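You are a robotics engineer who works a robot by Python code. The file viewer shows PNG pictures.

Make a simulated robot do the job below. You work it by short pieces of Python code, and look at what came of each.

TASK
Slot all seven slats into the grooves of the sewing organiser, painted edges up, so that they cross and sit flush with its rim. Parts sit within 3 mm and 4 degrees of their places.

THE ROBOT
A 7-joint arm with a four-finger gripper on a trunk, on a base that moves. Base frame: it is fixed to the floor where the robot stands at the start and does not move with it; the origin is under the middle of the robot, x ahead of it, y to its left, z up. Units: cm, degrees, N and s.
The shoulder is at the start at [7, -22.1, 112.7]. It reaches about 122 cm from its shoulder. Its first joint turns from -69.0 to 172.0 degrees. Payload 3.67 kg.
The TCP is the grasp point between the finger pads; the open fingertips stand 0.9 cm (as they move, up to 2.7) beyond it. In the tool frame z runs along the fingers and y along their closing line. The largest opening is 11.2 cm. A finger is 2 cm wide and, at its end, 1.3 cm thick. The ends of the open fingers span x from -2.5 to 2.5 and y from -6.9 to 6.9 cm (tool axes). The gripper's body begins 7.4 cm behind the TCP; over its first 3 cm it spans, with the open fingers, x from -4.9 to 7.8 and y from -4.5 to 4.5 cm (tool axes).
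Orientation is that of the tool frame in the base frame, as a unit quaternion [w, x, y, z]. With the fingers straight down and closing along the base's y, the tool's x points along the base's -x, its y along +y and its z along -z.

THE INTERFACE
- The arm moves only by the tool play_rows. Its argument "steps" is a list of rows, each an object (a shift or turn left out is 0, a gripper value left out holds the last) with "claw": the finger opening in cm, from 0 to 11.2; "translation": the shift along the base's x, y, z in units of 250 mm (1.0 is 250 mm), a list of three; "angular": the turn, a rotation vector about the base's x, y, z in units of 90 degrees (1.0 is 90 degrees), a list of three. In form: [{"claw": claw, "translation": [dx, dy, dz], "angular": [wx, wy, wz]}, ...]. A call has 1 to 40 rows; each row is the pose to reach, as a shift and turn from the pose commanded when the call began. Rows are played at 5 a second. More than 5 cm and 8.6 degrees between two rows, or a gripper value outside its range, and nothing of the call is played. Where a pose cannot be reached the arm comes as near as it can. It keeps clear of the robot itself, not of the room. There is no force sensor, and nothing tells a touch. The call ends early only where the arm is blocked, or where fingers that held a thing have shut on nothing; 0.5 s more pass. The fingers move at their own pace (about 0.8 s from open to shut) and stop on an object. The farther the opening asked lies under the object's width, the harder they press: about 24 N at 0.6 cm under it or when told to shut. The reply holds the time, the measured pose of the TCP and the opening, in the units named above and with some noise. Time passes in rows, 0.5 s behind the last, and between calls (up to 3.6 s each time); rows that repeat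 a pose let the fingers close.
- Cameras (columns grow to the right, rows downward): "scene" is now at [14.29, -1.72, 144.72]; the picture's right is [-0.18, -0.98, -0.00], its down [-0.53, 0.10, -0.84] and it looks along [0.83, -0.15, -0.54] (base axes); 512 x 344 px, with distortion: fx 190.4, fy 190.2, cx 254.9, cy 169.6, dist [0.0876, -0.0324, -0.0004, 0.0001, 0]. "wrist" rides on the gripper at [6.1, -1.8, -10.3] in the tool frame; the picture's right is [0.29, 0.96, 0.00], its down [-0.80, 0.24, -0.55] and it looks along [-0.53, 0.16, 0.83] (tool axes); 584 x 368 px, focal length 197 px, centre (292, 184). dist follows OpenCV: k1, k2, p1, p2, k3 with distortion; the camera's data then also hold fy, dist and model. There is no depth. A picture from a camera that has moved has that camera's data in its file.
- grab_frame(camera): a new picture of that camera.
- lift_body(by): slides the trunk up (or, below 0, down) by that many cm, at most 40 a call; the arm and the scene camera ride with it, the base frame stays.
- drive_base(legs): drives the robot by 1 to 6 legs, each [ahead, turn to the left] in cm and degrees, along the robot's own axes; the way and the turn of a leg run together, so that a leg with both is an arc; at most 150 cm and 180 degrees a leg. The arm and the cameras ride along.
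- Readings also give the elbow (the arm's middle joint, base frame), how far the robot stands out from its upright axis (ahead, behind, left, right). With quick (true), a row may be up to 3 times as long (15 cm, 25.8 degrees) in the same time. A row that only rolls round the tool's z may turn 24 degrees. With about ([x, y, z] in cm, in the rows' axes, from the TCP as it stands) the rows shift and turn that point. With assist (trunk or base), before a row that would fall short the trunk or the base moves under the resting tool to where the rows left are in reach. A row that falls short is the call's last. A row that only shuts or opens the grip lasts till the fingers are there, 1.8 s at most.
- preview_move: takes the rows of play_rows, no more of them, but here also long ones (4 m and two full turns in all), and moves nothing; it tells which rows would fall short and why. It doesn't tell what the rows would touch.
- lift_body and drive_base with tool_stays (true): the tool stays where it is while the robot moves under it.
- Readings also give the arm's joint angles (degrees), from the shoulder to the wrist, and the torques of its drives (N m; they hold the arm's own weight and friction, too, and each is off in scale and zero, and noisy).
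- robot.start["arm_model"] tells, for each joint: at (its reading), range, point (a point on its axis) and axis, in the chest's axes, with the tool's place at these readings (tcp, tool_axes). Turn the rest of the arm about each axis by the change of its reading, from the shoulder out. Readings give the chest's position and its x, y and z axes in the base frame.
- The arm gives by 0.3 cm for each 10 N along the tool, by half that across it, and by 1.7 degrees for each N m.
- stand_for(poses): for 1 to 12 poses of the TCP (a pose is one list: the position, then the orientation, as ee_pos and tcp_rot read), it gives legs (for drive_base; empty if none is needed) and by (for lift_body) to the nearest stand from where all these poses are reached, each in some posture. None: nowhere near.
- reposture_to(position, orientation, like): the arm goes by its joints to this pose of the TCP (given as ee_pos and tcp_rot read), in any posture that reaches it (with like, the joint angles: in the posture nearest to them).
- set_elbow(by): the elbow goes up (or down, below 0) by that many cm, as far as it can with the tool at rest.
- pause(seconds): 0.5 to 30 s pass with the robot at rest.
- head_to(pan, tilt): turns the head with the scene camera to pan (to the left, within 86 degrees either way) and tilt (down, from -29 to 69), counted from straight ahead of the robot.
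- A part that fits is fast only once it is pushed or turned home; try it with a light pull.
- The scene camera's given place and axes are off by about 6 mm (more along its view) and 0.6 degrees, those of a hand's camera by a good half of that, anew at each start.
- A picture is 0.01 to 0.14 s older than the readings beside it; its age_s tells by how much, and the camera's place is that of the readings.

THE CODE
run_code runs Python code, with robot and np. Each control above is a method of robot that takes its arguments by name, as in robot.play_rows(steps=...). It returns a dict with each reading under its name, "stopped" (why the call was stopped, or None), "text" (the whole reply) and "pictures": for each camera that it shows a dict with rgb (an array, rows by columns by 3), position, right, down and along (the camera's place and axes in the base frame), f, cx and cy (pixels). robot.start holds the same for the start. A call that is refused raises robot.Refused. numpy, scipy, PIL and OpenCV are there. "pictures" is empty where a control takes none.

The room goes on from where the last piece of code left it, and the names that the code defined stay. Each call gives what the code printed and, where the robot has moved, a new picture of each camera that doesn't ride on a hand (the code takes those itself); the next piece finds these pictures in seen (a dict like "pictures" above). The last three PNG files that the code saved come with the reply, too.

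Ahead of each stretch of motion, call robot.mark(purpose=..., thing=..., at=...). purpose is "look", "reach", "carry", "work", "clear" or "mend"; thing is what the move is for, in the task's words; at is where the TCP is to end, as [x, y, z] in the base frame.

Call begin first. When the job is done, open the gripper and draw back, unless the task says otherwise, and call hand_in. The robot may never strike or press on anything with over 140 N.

Request:
begin()

```text
The code runs in /workdir/runs/start0.
t: 0.0
ee_pos: [51.62, 15.63, 117.12]
tcp_rot: [0.0, -0.001, 1.0, 0.0]
grip_width: 11.22
joint angles: [168.8, -8.4, 40.0, 109.0, -1.0, -57.1, 41.2]
joint torques: [16.97, 24.74, -0.53, -12.57, -0.45, 0.1, -0.3]
elbow: [19.76, -12.32, 162.47]
trunk travel left (down, up): [-57.5, 26.5]
robot x, y, heading: [0.12, -0.04, 0.1]
stands out: [58.3, 28.0, 30.0, 30.0]
chest position: [0.14, 0.0, 112.72]
chest axes: [[1.0, 0.0, -0.0001], [0.0, 1.0, 0.0001], [0.0001, -0.0001, 1.0]]
head pan, tilt: [-10.4, 32.3]
at 0 s; pictures: scene
```

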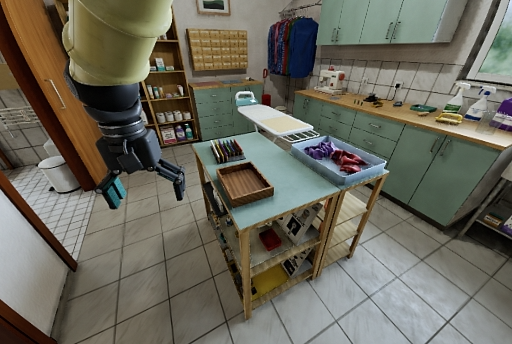

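```python
from PIL import Image
import cv2, json
print({k:(v if k not in('pictures',) else None) for k,v in robot.start.items()})
r=robot.grab_frame(camera="scene")
p=r['pictures']['scene']
print({k:v for k,v in p.items() if k!='rgb'})
im=Image.fromarray(p['rgb'])
im.crop((180,120,340,230)).resize((1280,880),Image.LANCZOS).save('a.png')
r=robot.grab_frame(camera="wrist")
w=r['pictures']['wrist']
print({k:v for k,v in w.items() if k!='rgb'})
Image.fromarray(w['rgb']).resize((1168,736),Image.LANCZOS).save('b.png')
```

```text
{'stopped': None, 'text': 't: 0.0\nee_pos: [51.62, 15.63, 117.12]\ntcp_rot: [0.0, -0.001, 1.0, 0.0]\ngrip_width: 11.22\njoint angles: [168.8, -8.4, 40.0, 109.0, -1.0, -57.1, 41.2]\njoint torques: [16.97, 24.74, -0.53, -12.57, -0.45, 0.1, -0.3]\nelbow: [19.76, -12.32, 162.47]\ntrunk travel left (down, up): [-57.5, 26.5]\nrobot x, y, heading: [0.12, -0.04, 0.1]\nstands out: [58.3, 28.0, 30.0, 30.0]\nchest position: [0.14, 0.0, 112.72]\nchest axes: [[1.0, 0.0, -0.0001], [0.0, 1.0, 0.0001], [0.0001, -0.0001, 1.0]]\nhead pan, tilt: [-10.4, 32.3]', 't': 0.0, 'ee_pos': [51.62, 15.63, 117.12], 'tcp_rot': [0.0, -0.001, 1.0, 0.0], 'grip_width': 11.22, 'joint angles': [168.8, -8.4, 40.0, 109.0, -1.0, -57.1, 41.2], 'joint torques': [16.97, 24.74, -0.53, -12.57, -0.45, 0.1, -0.3], 'elbow': [19.76, -12.32, 162.47], 'trunk travel left (down, up)': [-57.5, 26.5], 'robot x, y, heading': [0.12, -0.04, 0.1], 'stands out': [58.3, 28.0, 30.0, 30.0], 'chest position': [0.14, 0.0, 112.72], 'chest axes': [[1.0, 0.0, -0.0001], [0.0, 1.0, 0.0001], [0.0001, -0.0001, 1.0]], 'head pan, tilt': [-10.4, 32.3], 'pictures': None, 'arm_model': {'at': [168.81, -8.42, 39.96, 108.99, -0.99, -57.06, 41.23], 'range': [[-66.0, 170.0], [-23.0, 147.0], [-147.0, 147.0], [2.0, 144.0], [-164.0,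 164.0], [-115.0, 115.0], [-172.0, 172.0]], 'point': [[6.99, -13.61, 0.01], [6.99, -22.14, 0.01], [9.98, -19.85, 15.15], [19.65, -12.2, 49.59], [30.88, -2.44, 44.31], [51.49, 15.61, 26.56], [51.49, 15.61, 21.06]], 'axis': [[0.0, -1.0, 0.0001], [0.981, 0.0, -0.194], [0.1919, 0.1465, 0.9704], [-0.6518, 0.7582, 0.0144], [0.6313, 0.553, -0.5437], [0.659, -0.7521, 0.0001], [0.0001, 0.0, -1.0]], 'slides': [False, False, False, False, False, False, False], 'tcp': [51.49, 15.61, 4.41], 'tool_axes': [[-1.0, 0.0, -0.0001], [0.0, 1.0, 0.0], [0.0001, 0.0, -1.0]]}}
{'position': array([ 14.29,  -1.72, 144.72]), 'right': array([-1.810e-01, -9.835e-01, -1.000e-04]), 'down': array([-0.5262,  0.0969, -0.8448]), 'along': array([ 0.8309, -0.1529, -0.5351]), 'f': 190.4, 'cx': 254.9, 'cy': 169.6, 'fy': 190.2, 'dist': array([ 0.0876, -0.0324, -0.0004,  0.0001,  0.    ]), 'model': 'radial', 'age_s': 0.024}
{'position': array([ 45.37,  13.8 , 127.37]), 'right': array([-2.889e-01,  9.574e-01,  3.000e-04]), 'down': array([0.7971, 0.2403, 0.554 ]), 'along': array([ 0.5302,  0.1602, -0.8325]), 'f': 196.8, 'cx': 292.0, 'cy': 184.0, 'age_s': 0.025}
at 0 s; pictures: a.png, b.png
```

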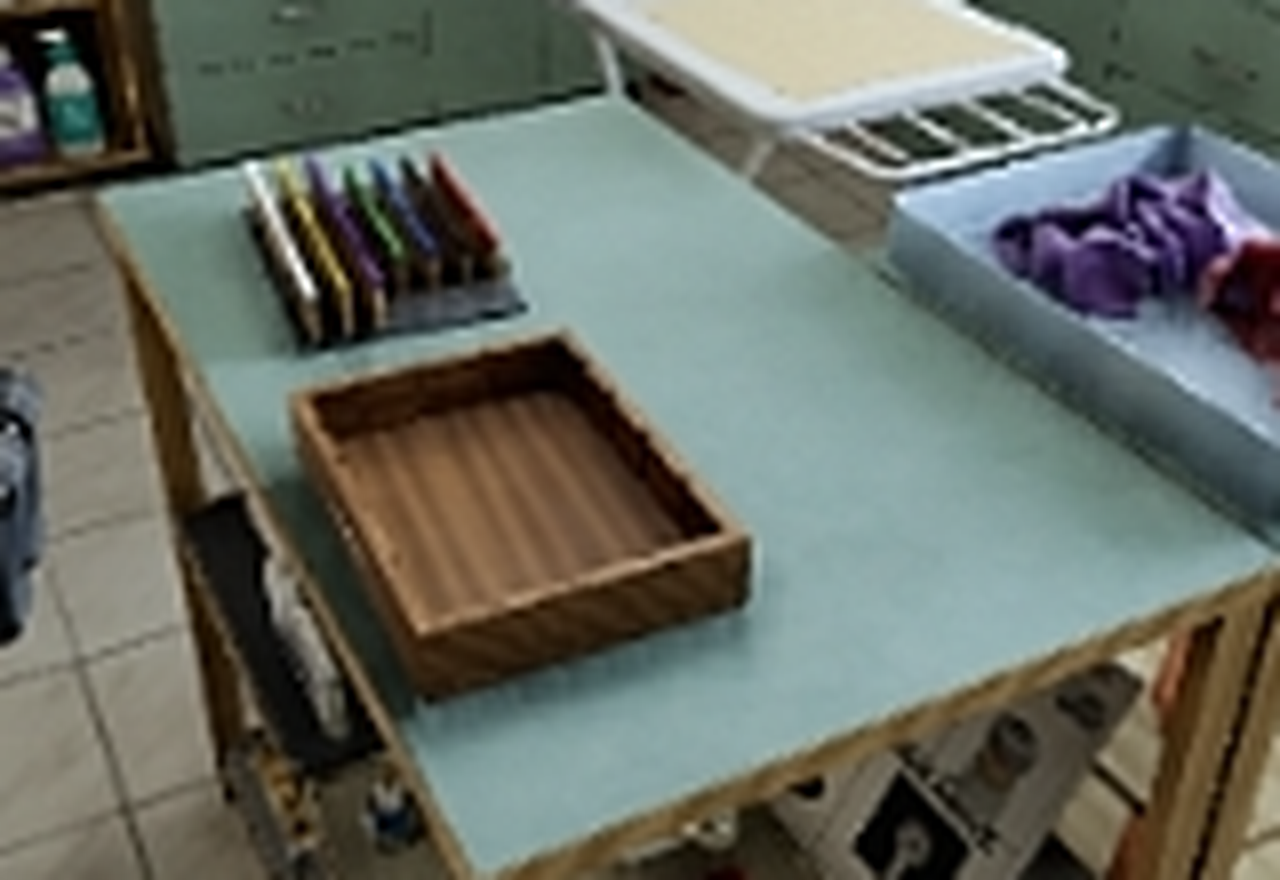

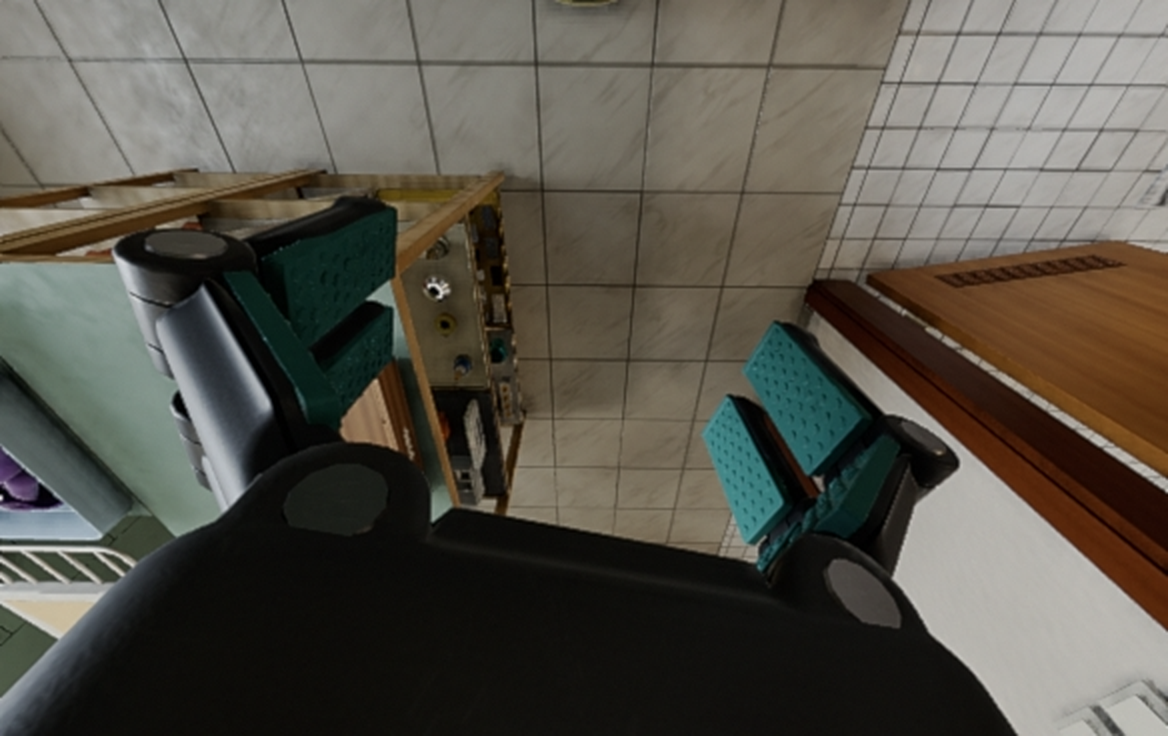

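```python
from scipy.spatial.transform import Rotation as Rot
def Kof(p): return np.array([[p['f'],0,p['cx']],[0,p.get('fy',p['f']),p['cy']],[0,0,1.]])
def Rof(p): return np.array([p['right'],p['down'],p['along']])
def ray(p,u,v):
    d=np.array(p.get('dist',np.zeros(5)),float)
    n=cv2.undistortPoints(np.array([[[u,v]]],float),Kof(p),d)[0,0]
    r=Rof(p).T@np.array([n[0],n[1],1]); return r/np.linalg.norm(r)
def hit(p,u,v,z):
    r=ray(p,u,v); o=np.array(p['position']); return o+r*(z-o[2])/r[2]
def proj(p,X):
    X=np.atleast_2d(np.array(X,float)); Xc=(X-np.array(p['position']))@Rof(p).T
    uv,_=cv2.projectPoints(Xc,np.zeros(3),np.zeros(3),Kof(p),np.array(p.get('dist',np.zeros(5)),float)); return uv[:,0]
def tri(obs):
    A=np.zeros((3,3));b=np.zeros(3)
    for p,u,v in obs:
        r=ray(p,u,v);M=np.eye(3)-np.outer(r,r);A+=M;b+=M@np.array(p['position'])
    X=np.linalg.solve(A,b)
    return X,[np.round(proj(p,X)[0]-[u,v],2) for p,u,v in obs]
from PIL import ImageDraw
def zoom(p,box,s,name,grid=10,pts=None,gamma=1.0):
    a=p['rgb'] if isinstance(p,dict) else p
    a=(255*(np.clip(a,0,255)/255.)**gamma).astype(np.uint8)
    im=Image.fromarray(a).crop(box); im=im.resize((im.width*s,im.height*s),Image.BICUBIC)
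    d=ImageDraw.Draw(im)
    if grid:
        for u in range((box[0]//grid+1)*grid,box[2],grid):
            x=(u-box[0]+.5)*s; d.line([(x,0),(x,8)],fill=(255,255,0)); d.text((x+2,8),str(u),fill=(255,255,0))
        for v in range((box[1]//grid+1)*grid,box[3],grid):
            y=(v-box[1]+.5)*s; d.line([(0,y),(8,y)],fill=(255,255,0)); d.text((10,y-4),str(v),fill=(255,255,0))
    if pts is not None:
        for u,v in pts:
            x=(u-box[0]+.5)*s;y=(v-box[1]+.5)*s; d.ellipse([x-2,y-2,x+2,y+2],outline=(255,0,255))
    im.save(name)
p0,w0=p,w
print(tri([(p0,238.5,230),(w0,198,133)]))
print(tri([(p0,247,319),(w0,249,88)]), hit(p0,247,319,0), hit(w0,249,88,0))
zoom(p0,(170,120,400,330),5,'a.png')
```

```text
(array([68.33870973, -4.2612048 , 80.16599333]), [array([-1.11,  1.74]), array([-2.98,  1.65])])
(array([70.12326636, -6.49606711, -4.85530806]), [array([-0.48,  0.58]), array([-0.68,  0.19])]) [68.55513437 -6.68655997  0.        ] [68.98824806 -5.39629165  0.        ]
at 0 s; pictures: a.png
```

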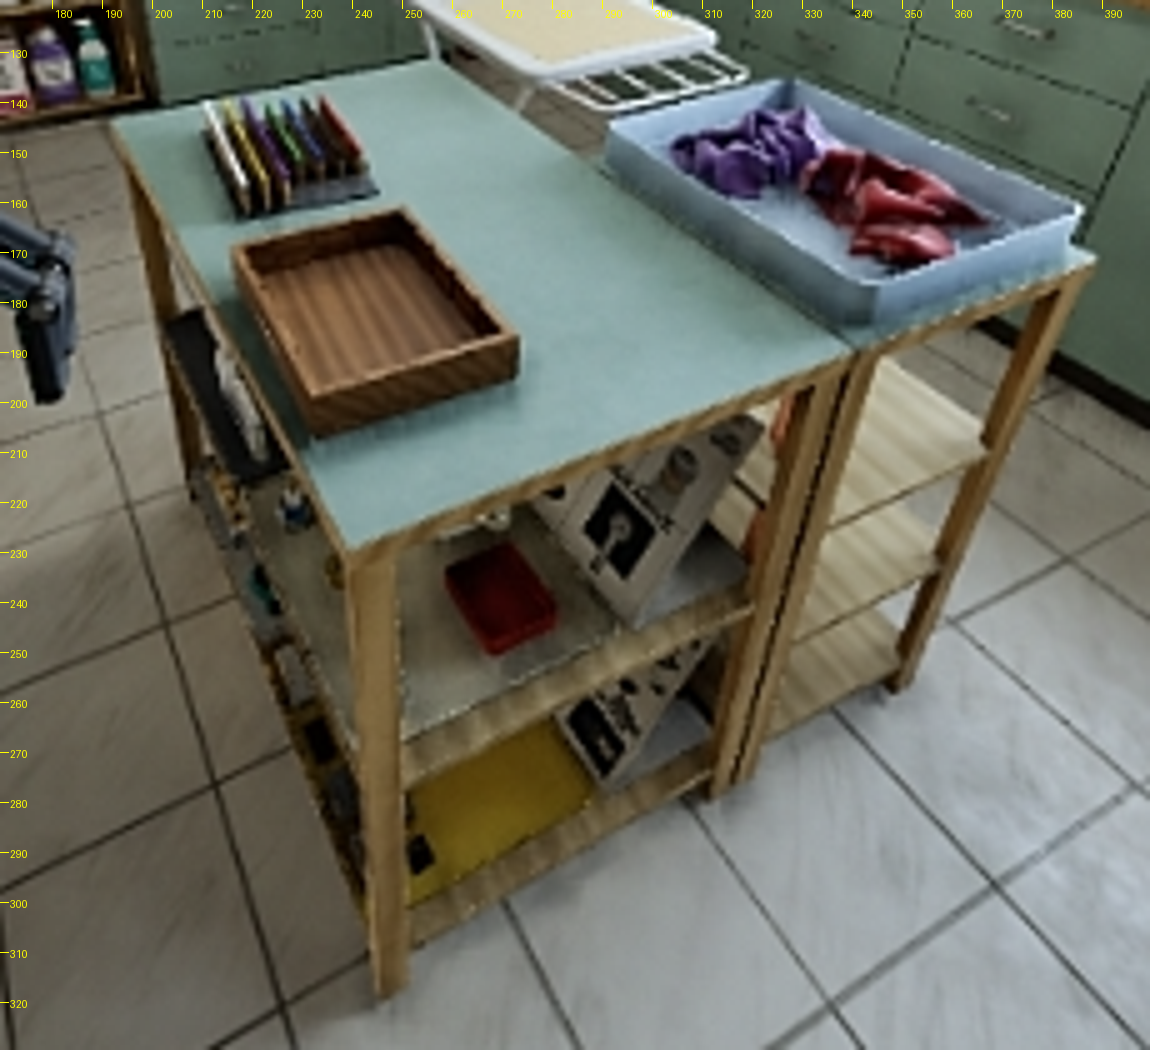

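```python
np.set_printoptions(precision=2,suppress=True,linewidth=150)
for z in (78,80,82):
  print(z)
  for n,uv in dict(nl=(239.5,228.5),fl=(191.5,143.5),fr=(257,131.5),nr=(339,189),box_b=(232.5,206.5),box_br=(273,194.5),rack1=(217,163),rack2=(245,158)).items(): print(n,hit(p0,*uv,z))
for n,uv in dict(a=(232,199),b=(216,169),c=(250.5,161),d=(273,187),w0=(210.5,140),w1=(218,157),r0=(234,139),r1=(241.5,150)).items(): print(n,hit(p0,*uv,86))
for n,uv in dict(leg=(247,319),leg2=(208,219),leg3=(312,279),door=(75,270),door2=(50,338),door3=(83,190),shelf=(160,148),cab=(200,142)).items(): print(n,hit(p0,*uv,0))
for n,uv in dict(jamb=(404,143),jamb2=(405,155),wall=(584,350),doorb=(435,140),wall2=(470,240)).items(): print(n,hit(w0,*uv,0))
zoom(p0,(0,0,512,344),3,'a.png',grid=20)
```

```text
78
nl [71.7  -5.43 78.  ]
fl [166.96  23.36  78.  ]
fr [184.31 -35.04  78.  ]
nr [ 89.55 -63.13  78.  ]
box_b [85.99 -3.53 78.  ]
box_br [ 91.3  -25.86  78.  ]
rack1 [131.01   3.4   78.  ]
rack2 [134.65 -16.58  78.  ]
80
nl [69.98 -5.32 80.  ]
fl [162.38  22.6   80.  ]
fr [179.21 -34.04  80.  ]
nr [ 87.29 -61.29  80.  ]
box_b [83.84 -3.48 80.  ]
box_br [ 88.99 -25.14  80.  ]
rack1 [127.51   3.25  80.  ]
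rack2 [131.04 -16.13  80.  ]
82
nl [68.26 -5.21 82.  ]
fl [157.8   21.85  82.  ]
fr [174.12 -33.04  82.  ]
nr [ 85.04 -59.45  82.  ]
box_b [81.69 -3.42 82.  ]
box_br [ 86.68 -24.41  82.  ]
rack1 [124.01   3.1   82.  ]
rack2 [127.43 -15.69  82.  ]
a [82.39 -3.49 86.  ]
b [110.17   3.47  86.  ]
c [115.78 -17.62  86.  ]
d [ 87.72 -24.49  86.  ]
w0 [152.8    6.98  86.  ]
w1 [124.61   2.03  86.  ]
r0 [151.68 -10.66  86.  ]
r1 [131.92 -14.    86.  ]
leg [68.56 -6.69  0.  ]
leg2 [156.59  19.79   0.  ]
leg3 [ 83.83 -57.07   0.  ]
door [124.53 115.52   0.  ]
door2 [ 80.87 106.76   0.  ]
door3 [231.43 162.35   0.  ]
shelf [335.15 102.28   0.  ]
cab [349.63  38.28   0.  ]
jamb [ 72.21 101.83   0.  ]
jamb2 [ 79.77 107.8    0.  ]
wall [315.61 636.55  -0.  ]
doorb [ 64.29 120.66  -0.  ]
wall2 [138.97 220.46   0.  ]
at 0 s; pictures: a.png
```

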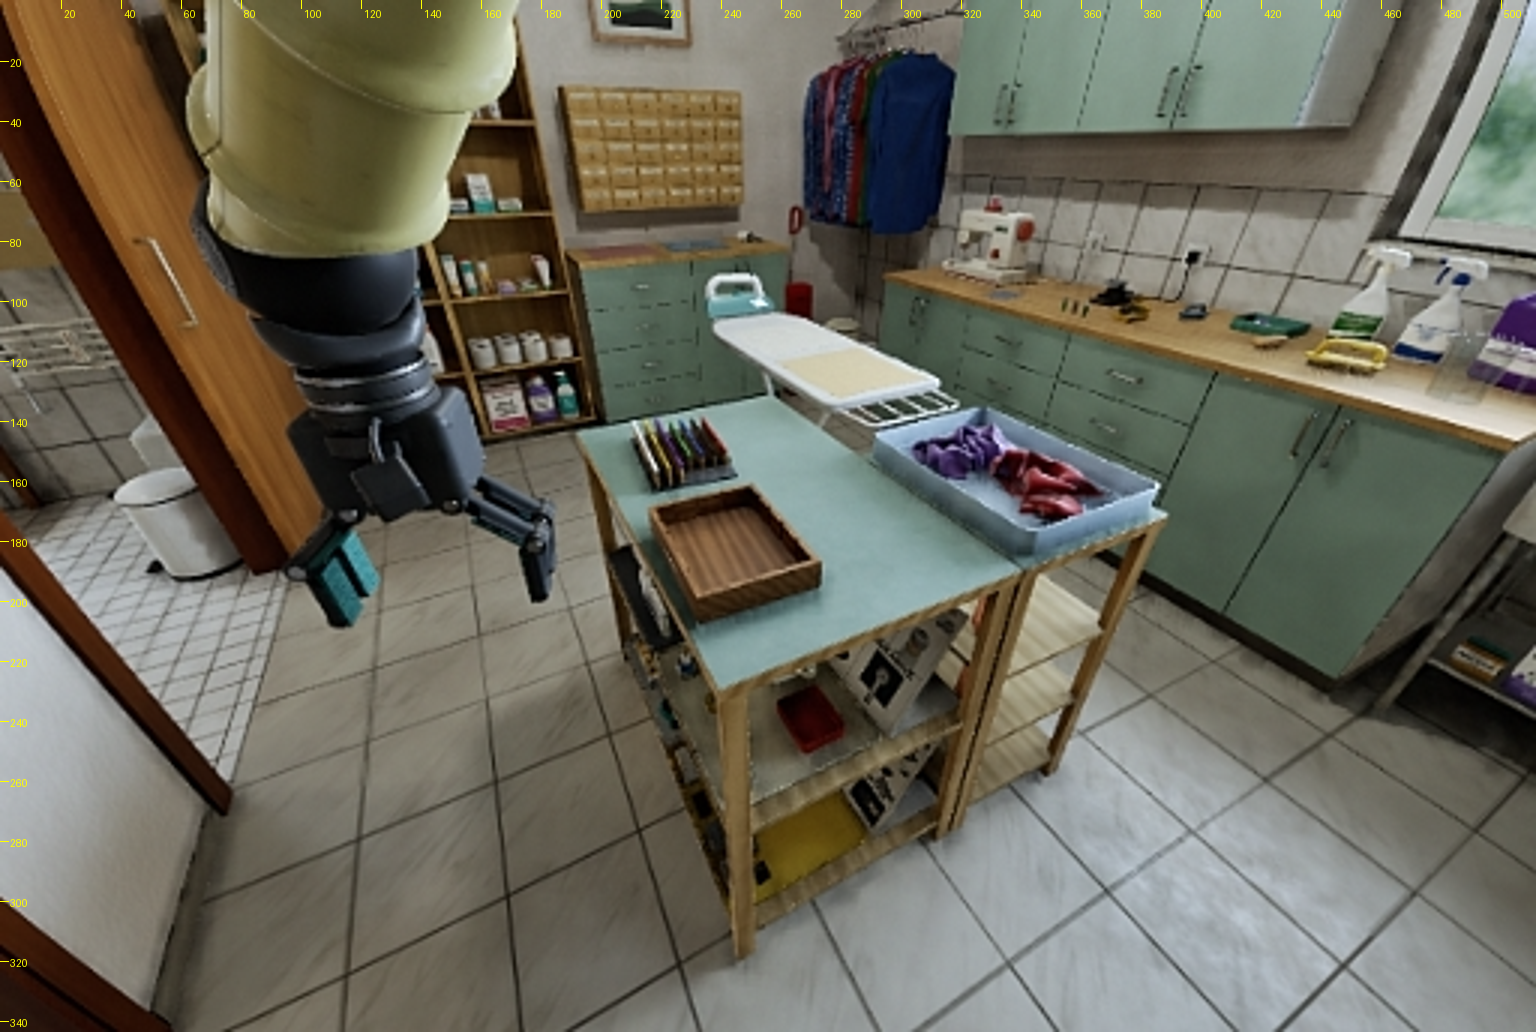

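```python
from scipy.optimize import least_squares
AM=robot.start['arm_model']
def fk(q):
    R=np.eye(3);t=np.zeros(3);pts=[]
    for i in range(7):
        a=np.array(AM['axis'][i]);a=a/np.linalg.norm(a);P=np.array(AM['point'][i])
        pts.append(R@P+t)
        Ri=Rot.from_rotvec(a*np.radians(q[i]-AM['at'][i])).as_matrix()
        t=R@(P-Ri@P)+t;R=R@Ri
    return R@np.array(AM['tcp'])+t,R@np.array(AM['tool_axes']).T,np.array(pts)
def Rdown(yaw): # yaw = direction of tool x in the base (deg)
    c,s=np.cos(np.radians(yaw)),np.sin(np.radians(yaw))
    x=np.array([c,s,0]);z=np.array([0,0,-1.]);return np.array([x,np.cross(z,x),z]).T
rg=np.array(AM['range'])
def ik(P,R,q0):
    def f(q):
        p_,R_,_=fk(q);return np.r_[p_-P,Rot.from_matrix(R_@R.T).as_rotvec()*50,(q-q0)*0.002]
    s=least_squares(f,np.clip(q0,rg[:,0]+1,rg[:,1]-1),bounds=(rg[:,0],rg[:,1]));return s.x,np.linalg.norm(s.fun[:6])
q0=np.array(AM['at'])
for ch in (112.7,100,90):
  for P,yaw in (((58,22,85),90),((58,22,85),-90),((54,-18,85),90),((54,-18,85),-90),((54,-18,85),180),((58,22,105),-90),((54,-18,105),-90)):
    q,e=ik(np.array(P)-[0,0,ch],Rdown(yaw),q0);print(ch,P,yaw,q.round(0),round(e,2),fk(q)[2][3]+[0,0,ch])
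def sim(legs,s=(0,0,0)):
    x,y,h=s;out=[]
    for d,t in legs:
        for k in range(50):
            h+=t/100;x+=d/50*np.cos(np.radians(h));y+=d/50*np.sin(np.radians(h));h+=t/100;out.append((x,y,h))
    return np.array(out)
th=np.radians(16.8);U=np.array([np.cos(th),np.sin(th)]);N=np.array([-np.sin(th),np.cos(th)])
goal=112*U+16*N
def mk(v): return [[30,v[0]],[v[1],0],[28,-73.2-v[0]]]
s=least_squares(lambda v:sim(mk(v))[-1,:2]-goal,[35,70]);legs=mk(s.x);print(legs,goal)
tr=sim(legs);mn=99;mx=-99
for x,y,h in tr:
    c,s_=np.cos(np.radians(h)),np.sin(np.radians(h))
    for a,b in [(a,b) for a in np.linspace(-28,30,7) for b in (-30,30)]:
        P=np.array([x+a*c-b*s_,y+a*s_+b*c]);u,n=P@U,P@N
        mn=min(mn,np.hypot(max(0,63-u),n+25) if n>-25 else 63-u);mx=max(mx,n)
print(mn,mx)
```

```text
112.7 (58, 22, 85) 90 [139. -23.  35. 104. -15. -32. 143.] 0.0 [ 40.22   0.1  146.16]
112.7 (58, 22, 85) -90 [131. -14.  42. 104. -39. -37. -18.] 0.0 [ 46.15  -7.08 143.64]
112.7 (54, -18, 85) 90 [145.  -8.   1. 132.  26. -14.  70.] 0.0 [ 39.33 -14.45 152.86]
112.7 (54, -18, 85) -90 [141.  18.  16. 132. -64. -26. -27.] 0.0 [ 40.9  -36.83 149.47]
112.7 (54, -18, 85) 180 [145.   1.   6. 132. -21. -14.  25.] 0.0 [ 40.1  -23.05 152.96]
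112.7 (58, 22, 105) -90 [143.  -5.  51. 102. -31. -54. -24.] 0.0 [ 39.67 -14.52 152.6 ]
112.7 (54, -18, 105) -90 [158.  31.  27. 130. -48. -54. -39.] 0.0 [ 26.83 -47.64 153.62]
100 (58, 22, 85) 90 [153. -23.  35. 103.   2. -42. 129.] 0.0 [ 31.1    0.09 140.53]
100 (58, 22, 85) -90 [139.  -8.  48. 103. -34. -48. -22.] 0.0 [ 42.14 -12.12 137.18]
100 (54, -18, 85) 90 [160. -12.  -1. 132.  23. -30.  74.] 0.0 [ 27.44 -11.66 146.8 ]
100 (54, -18, 85) -90 [153.  27.  23. 132. -53. -44. -35.] 0.0 [ 31.37 -44.77 140.15]
100 (54, -18, 85) 180 [159.   7.  10. 132. -21. -30.  25.] 0.0 [ 28.89 -28.28 146.91]
100 (58, 22, 105) -90 [149.  -2.  55.  95. -26. -66. -28.] 0.0 [ 35.57 -17.39 143.35]
100 (54, -18, 105) -90 [165.  35.  34. 123. -40. -69. -42.] 0.0 [ 21.36 -50.39 141.4 ]
90 (58, 22, 85) 90 [162. -23.  33. 101.  10. -52. 122.] 0.0 [ 24.5    0.01 133.83]
90 (58, 22, 85) -90 [145.  -4.  52. 101. -30. -57. -25.] 0.0 [ 38.77 -15.28 130.76]
90 (54, -18, 85) 90 [170. -19.  -6. 128.  28. -46.  68.] 0.0 [ 19.13  -5.62 137.94]
90 (54, -18, 85) -90 [160.  32.  28. 128. -46. -57. -40.] 0.0 [ 25.4  -48.45 131.07]
90 (54, -18, 85) 180 [168.  11.  12. 128. -19. -44.  24.] 0.0 [ 20.89 -31.56 139.36]
90 (58, 22, 105) -90 [152.  -1.  57.  88. -23. -76. -30.] 0.0 [ 32.81 -18.24 135.13]
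90 (54, -18, 105) -90 [168.  36.  39. 115. -36. -81. -44.] 0.0 [ 19.07 -50.79 131.85]
[[30, np.float64(40.24321985108717)], [np.float64(68.5514475560026), 0], [28, np.float64(-113.44321985108718)]] [102.6   47.69]
4.467547571356691 68.43407851301237
at 0 s; pictures: none, as the robot has not moved
```

```python
goal=111*U+17*N
def mk(v): return [[26,v[0]],[v[1],0],[32,-73.2-v[0]]]
s=least_squares(lambda v:sim(mk(v))[-1,:2]-goal,[35,70]);legs=[[float(a),float(b)] for a,b in mk(s.x)];print(legs,goal)
h=np.radians(-73.2)
robot.mark(purpose="reach",thing="slats and sewing organiser",at=[float(goal[0]+51.6*np.cos(h)-15.6*np.sin(h)),float(goal[1]+51.6*np.sin(h)+15.6*np.cos(h)),117.1])
r=robot.drive_base(legs=legs);print(r['text'])
r=robot.head_to(pan=0,tilt=52);print(r['text'])
```

```text
[[26.0, 41.953615135541455], [69.54844762840536, 0.0], [32.0, -115.15361513554146]] [101.35  48.36]
t: 11.2
ee_pos: [97.88, 101.96, 117.18]
tcp_rot: [-0.001, -0.373, 0.928, 0.0]
grip_width: 11.22
joint angles: [168.8, -8.4, 39.9, 109.0, -1.0, -57.0, 41.2]
joint torques: [16.75, 24.34, -0.34, -12.27, -0.46, 0.16, -0.33]
elbow: [94.38, 59.72, 162.22]
trunk travel left (down, up): [-57.5, 26.5]
robot x, y, heading: [71.5, 54.68, 43.7]
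stands out: [58.3, 28.0, 30.0, 30.0]
chest position: [71.38, 55.08, 112.8]
chest axes: [[0.7221, 0.6918, -0.0001], [-0.6918, 0.7221, 0.0001], [0.0002, 0.0, 1.0]]
head pan, tilt: [-10.4, 32.3]
stopped in leg 2: the robot was blocked (the scanner: something stands in an arm's way); the commanded pose is now the measured one
t: 12.4
ee_pos: [97.88, 101.96, 117.18]
tcp_rot: [-0.001, -0.373, 0.928, 0.0]
grip_width: 11.22
joint angles: [168.8, -8.4, 39.9, 109.0, -1.0, -57.0, 41.2]
joint torques: [17.09, 23.65, -0.36, -12.47, -0.39, 0.1, -0.33]
elbow: [94.38, 59.72, 162.22]
trunk travel left (down, up): [-57.5, 26.5]
robot x, y, heading: [71.5, 54.68, 43.7]
stands out: [58.3, 28.0, 30.0, 30.0]
chest position: [71.39, 55.08, 112.8]
chest axes: [[0.7221, 0.6918, -0.0001], [-0.6918, 0.7221, 0.0001], [0.0002, 0.0, 1.0]]
head pan, tilt: [0.0, 52.0]
at 12 s; pictures: scene
```

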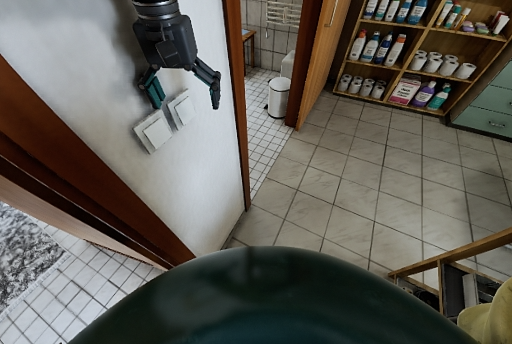

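```python
p=seen['scene'];w=robot.grab_frame(camera="wrist")['pictures']['wrist']
for uv in [(246,211),(235,228),(226,243),(252,203),(293,130)]:
    X=hit(p,*uv,0);print(X,X[:2]@U,X[:2]@N)
for uv in [(388,274),(511,230)]:
    X=hit(p,*uv,80);print(X,X[:2]@U,X[:2]@N)
zoom(p,(100,0,280,180),5,'a.png',grid=20)
zoom(w,(0,0,584,368),2,'b.png',grid=20)
```

```text
[125.19 116.44   0.  ] 153.5006395451887 75.28807665504995
[109.74 112.58   0.  ] 137.59647017709477 76.0602872084867
[ 97.96 109.2    0.  ] 125.34229813793185 76.22641011841488
[133.64 117.95   0.  ] 162.02713335436002 74.28789449640529
[230.79 148.65   0.  ] 263.9008336231484 75.60265147487054
[114.51  44.91  80.  ] 122.60132123358692 9.900308745472092
[153.92  22.17  80.  ] 153.75435781390863 -23.263484947625543
at 12 s; pictures: a.png, b.png
```

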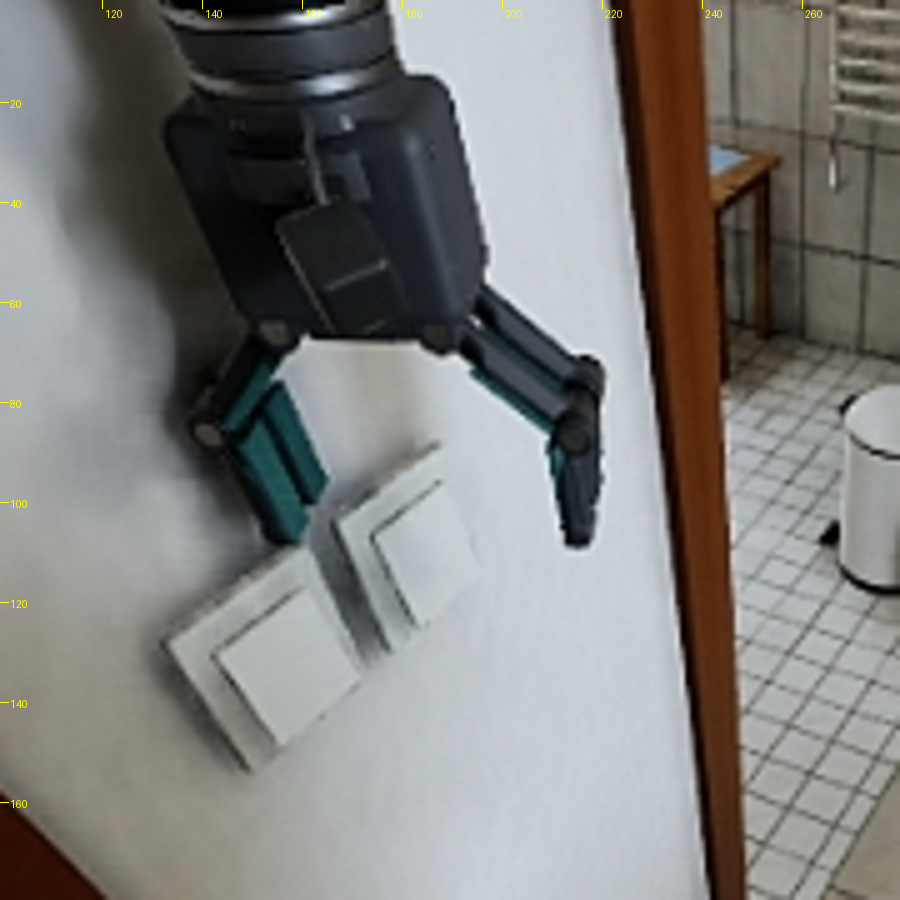

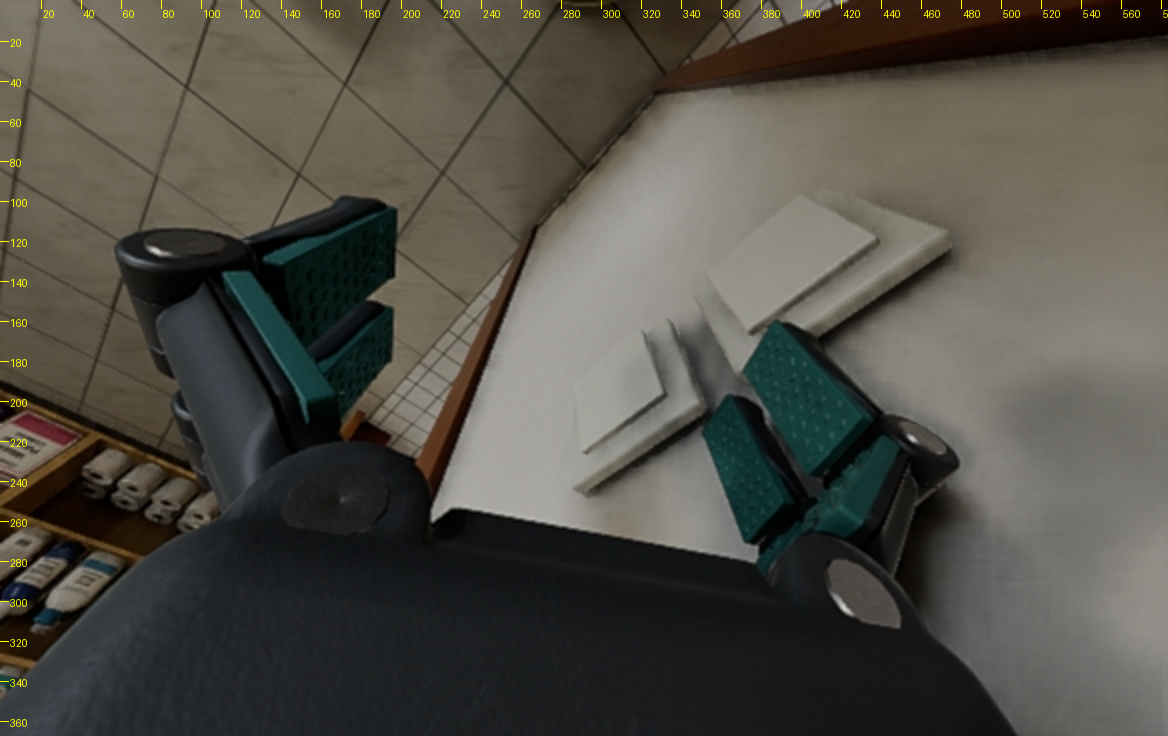

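```python
st=r['robot x, y, heading']
goal=111*U+17.5*N
def mk(v): return [[4,-40],[v[0],0],[v[1],-73.2-st[2]+40]]
s=least_squares(lambda v:sim(mk(v),st)[-1,:2]-goal,[10,20]);legs=[[float(a),float(b)] for a,b in mk(s.x)];print(legs,goal)
tr=sim(legs,st);mn=99;mx=-99;hn=[]
for x,y,h in tr:
    c,s_=np.cos(np.radians(h)),np.sin(np.radians(h))
    hn.append(np.array([x+54*c-23*s_,y+54*s_+23*c])@N)
    for a,b in [(a,b) for a in np.linspace(-28,30,7) for b in (-30,30)]:
        P=np.array([x+a*c-b*s_,y+a*s_+b*c]);u,n=P@U,P@N
        mn=min(mn,n+24);mx=max(mx,n)
print(mn,mx,np.array(hn)[::10])
assert mn>0 and mx<74 and max(hn)<=hn[0]
h=np.radians(-73.2)
robot.mark(purpose="mend",thing="slats and sewing organiser",at=[float(goal[0]+51.6*np.cos(h)-15.6*np.sin(h)),float(goal[1]+51.6*np.sin(h)+15.6*np.cos(h)),117.1])
r=robot.drive_base(legs=legs);print(r['text'])
```

```text
[[4.0, -40.0], [14.134764053573022, 0.0], [15.774608840377148, -76.9]] [101.2   48.84]
6.38844909036742 71.85515483706843 [ 76.13  70.66  64.33  57.26  49.6   42.25  41.61  40.97  40.33  39.69  37.48  20.58   3.46 -12.66 -26.62]
t: 19.1
ee_pos: [129.25, 2.69, 117.22]
tcp_rot: [0.0, 0.612, 0.791, -0.001]
grip_width: 11.22
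joint angles: [168.9, -8.4, 39.9, 109.1, -1.0, -57.1, 41.2]
joint torques: [17.3, 23.91, -0.59, -12.51, -0.45, 0.0, -0.26]
elbow: [94.11, 26.59, 162.51]
trunk travel left (down, up): [-57.5, 26.5]
robot x, y, heading: [101.23, 48.43, -75.4]
stands out: [58.3, 28.0, 30.0, 30.0]
chest position: [101.33, 48.47, 112.7]
chest axes: [[0.2497, -0.9683, 0.0002], [0.9683, 0.2497, -0.0001], [0.0, 0.0002, 1.0]]
head pan, tilt: [0.0, 52.0]
at 19 s; pictures: scene
```

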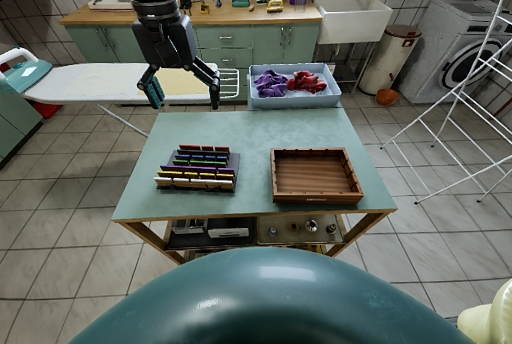

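```python
LOG=[]
def snap(cam,n=6):
    rs=[robot.grab_frame(camera=cam) for _ in range(n)]
    ps=[x['pictures'][cam] for x in rs]
    q=dict(ps[-1]);q['rgb']=np.mean([x['rgb'].astype(float) for x in ps],0)
    for k in('position','right','down','along'): q[k]=np.mean([x[k] for x in ps],0)
    q['sd']=np.std([x['position'] for x in ps],0),np.std([x['right'] for x in ps],0)
    q['keys']=list(rs[-1].keys())
    if 'ee_pos' in rs[-1]:
        q['ee']=np.mean([x['ee_pos'] for x in rs],0);q['quat']=rs[-1]['tcp_rot'];q['grip']=rs[-1]['grip_width']
    LOG.append((cam,q));return q
p1=snap('scene');w1=snap('wrist');print(w1['sd'],w1['keys'])
zoom(p1,(145,135,250,200),12,'a.png',gamma=.7)
zoom(p1,(260,138,375,212),11,'b.png',gamma=.7)
zoom(w1,(0,0,584,368),2,'c.png',grid=20,gamma=.8)
```

```text
(array([0., 0., 0.]), array([0., 0., 0.])) ['stopped', 'text', 'taken', 'pictures']
at 19 s; pictures: a.png, b.png, c.png
```

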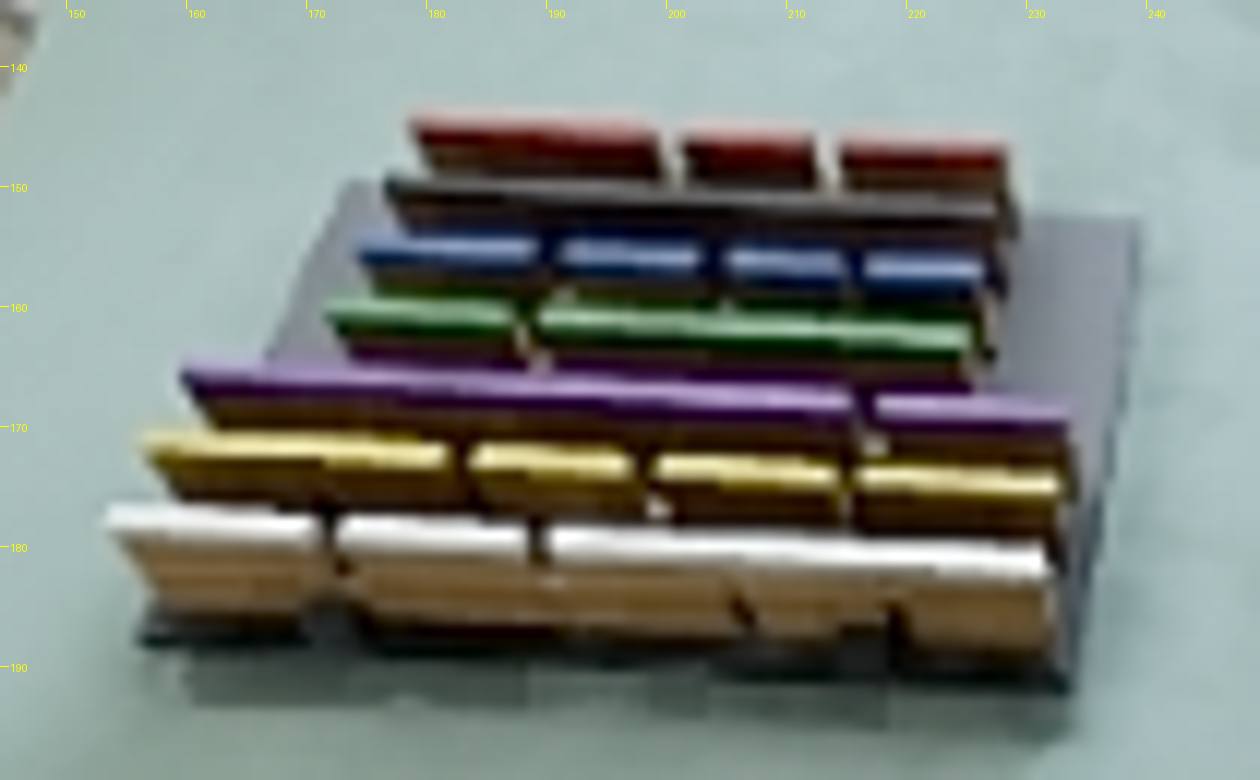

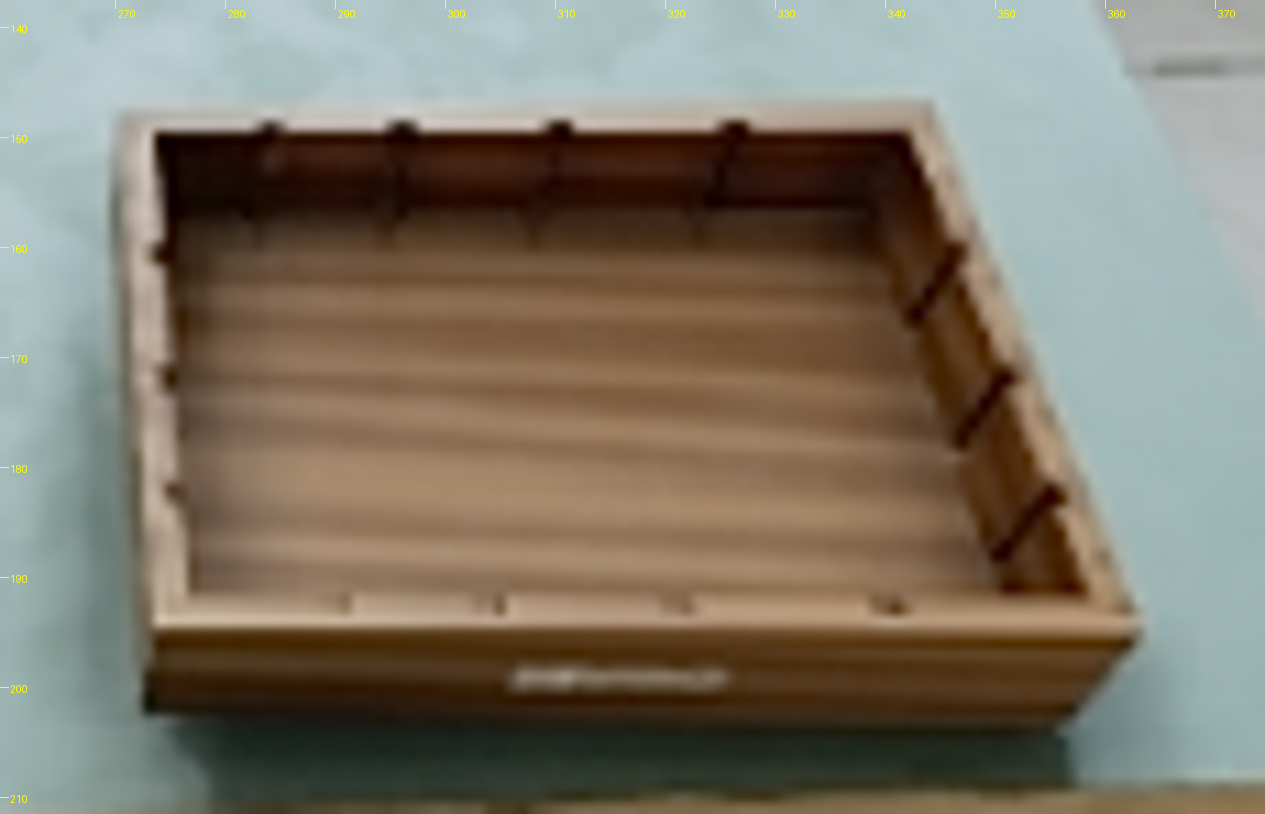

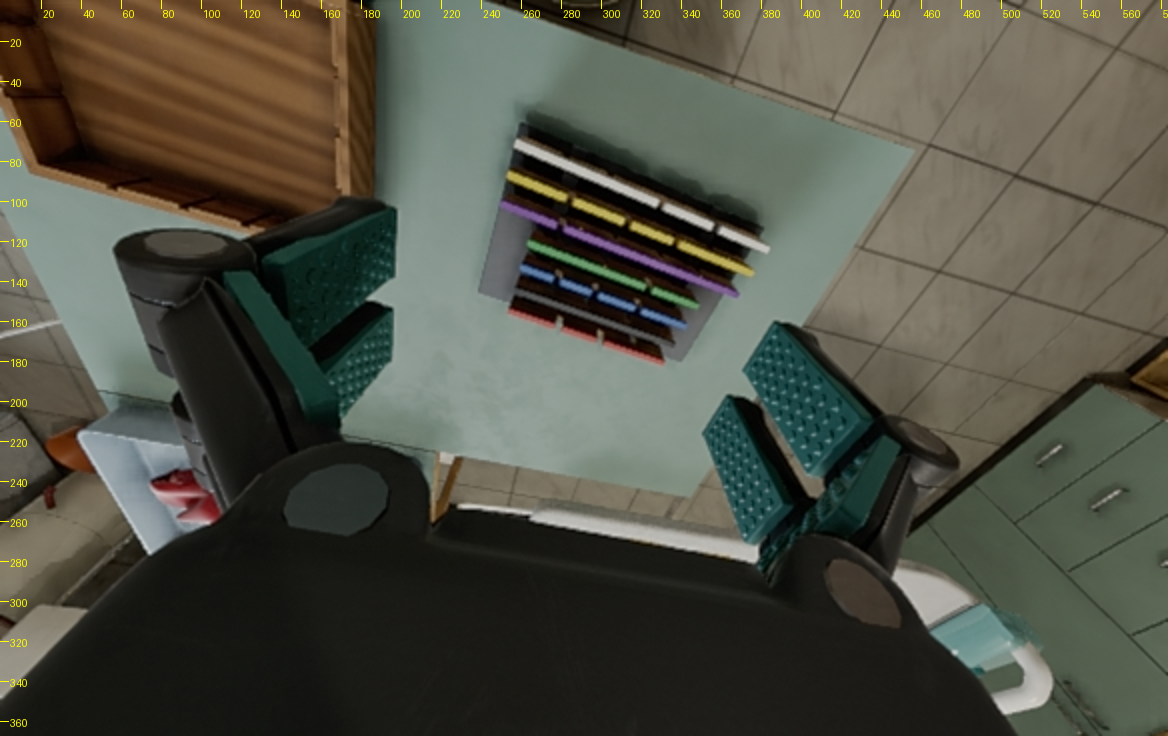

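```python
zoom(w1,(230,55,395,190),8,'a.png',gamma=.7)
zoom(w1,(0,0,200,125),7,'b.png',gamma=.7)
print(robot.grab_frame(camera='wrist')['text'], robot.grab_frame(camera='wrist')['taken'])
a=robot.grab_frame(camera='wrist')['pictures']['wrist'];b=robot.grab_frame(camera='wrist')['pictures']['wrist']
print(np.std(a['rgb'].astype(float)-b['rgb']))
np.set_printoptions(precision=4)
print({k:v for k,v in a.items() if k!='rgb'});print({k:v for k,v in p1.items() if k!='rgb'})
np.set_printoptions(precision=2)
```

```text
taken 
1.3452219808017123
{'position': array([125.81,   8.25, 127.5 ]), 'right': array([ 0.8557,  0.5176, -0.0014]), 'down': array([ 0.4316, -0.712 ,  0.5539]), 'along': array([ 0.2857, -0.4746, -0.8326]), 'f': 196.8, 'cx': 292.0, 'cy': 184.0, 'age_s': 0.017}
{'position': array([104.55,  36.12, 141.72]), 'right': array([-0.9684, -0.2495,  0.0001]), 'down': array([-0.1967,  0.7631, -0.6157]), 'along': array([ 0.1536, -0.5962, -0.788 ]), 'f': 190.4, 'cx': 254.9, 'cy': 169.6, 'fy': 190.2, 'dist': array([ 0.0876, -0.0324, -0.0004,  0.0001,  0.    ]), 'model': 'radial', 'age_s': 0.017, 'sd': (array([0., 0., 0.]), array([0., 0., 0.])), 'keys': ['stopped', 'text', 'taken', 'pictures']}
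at 19 s; pictures: a.png, b.png
```

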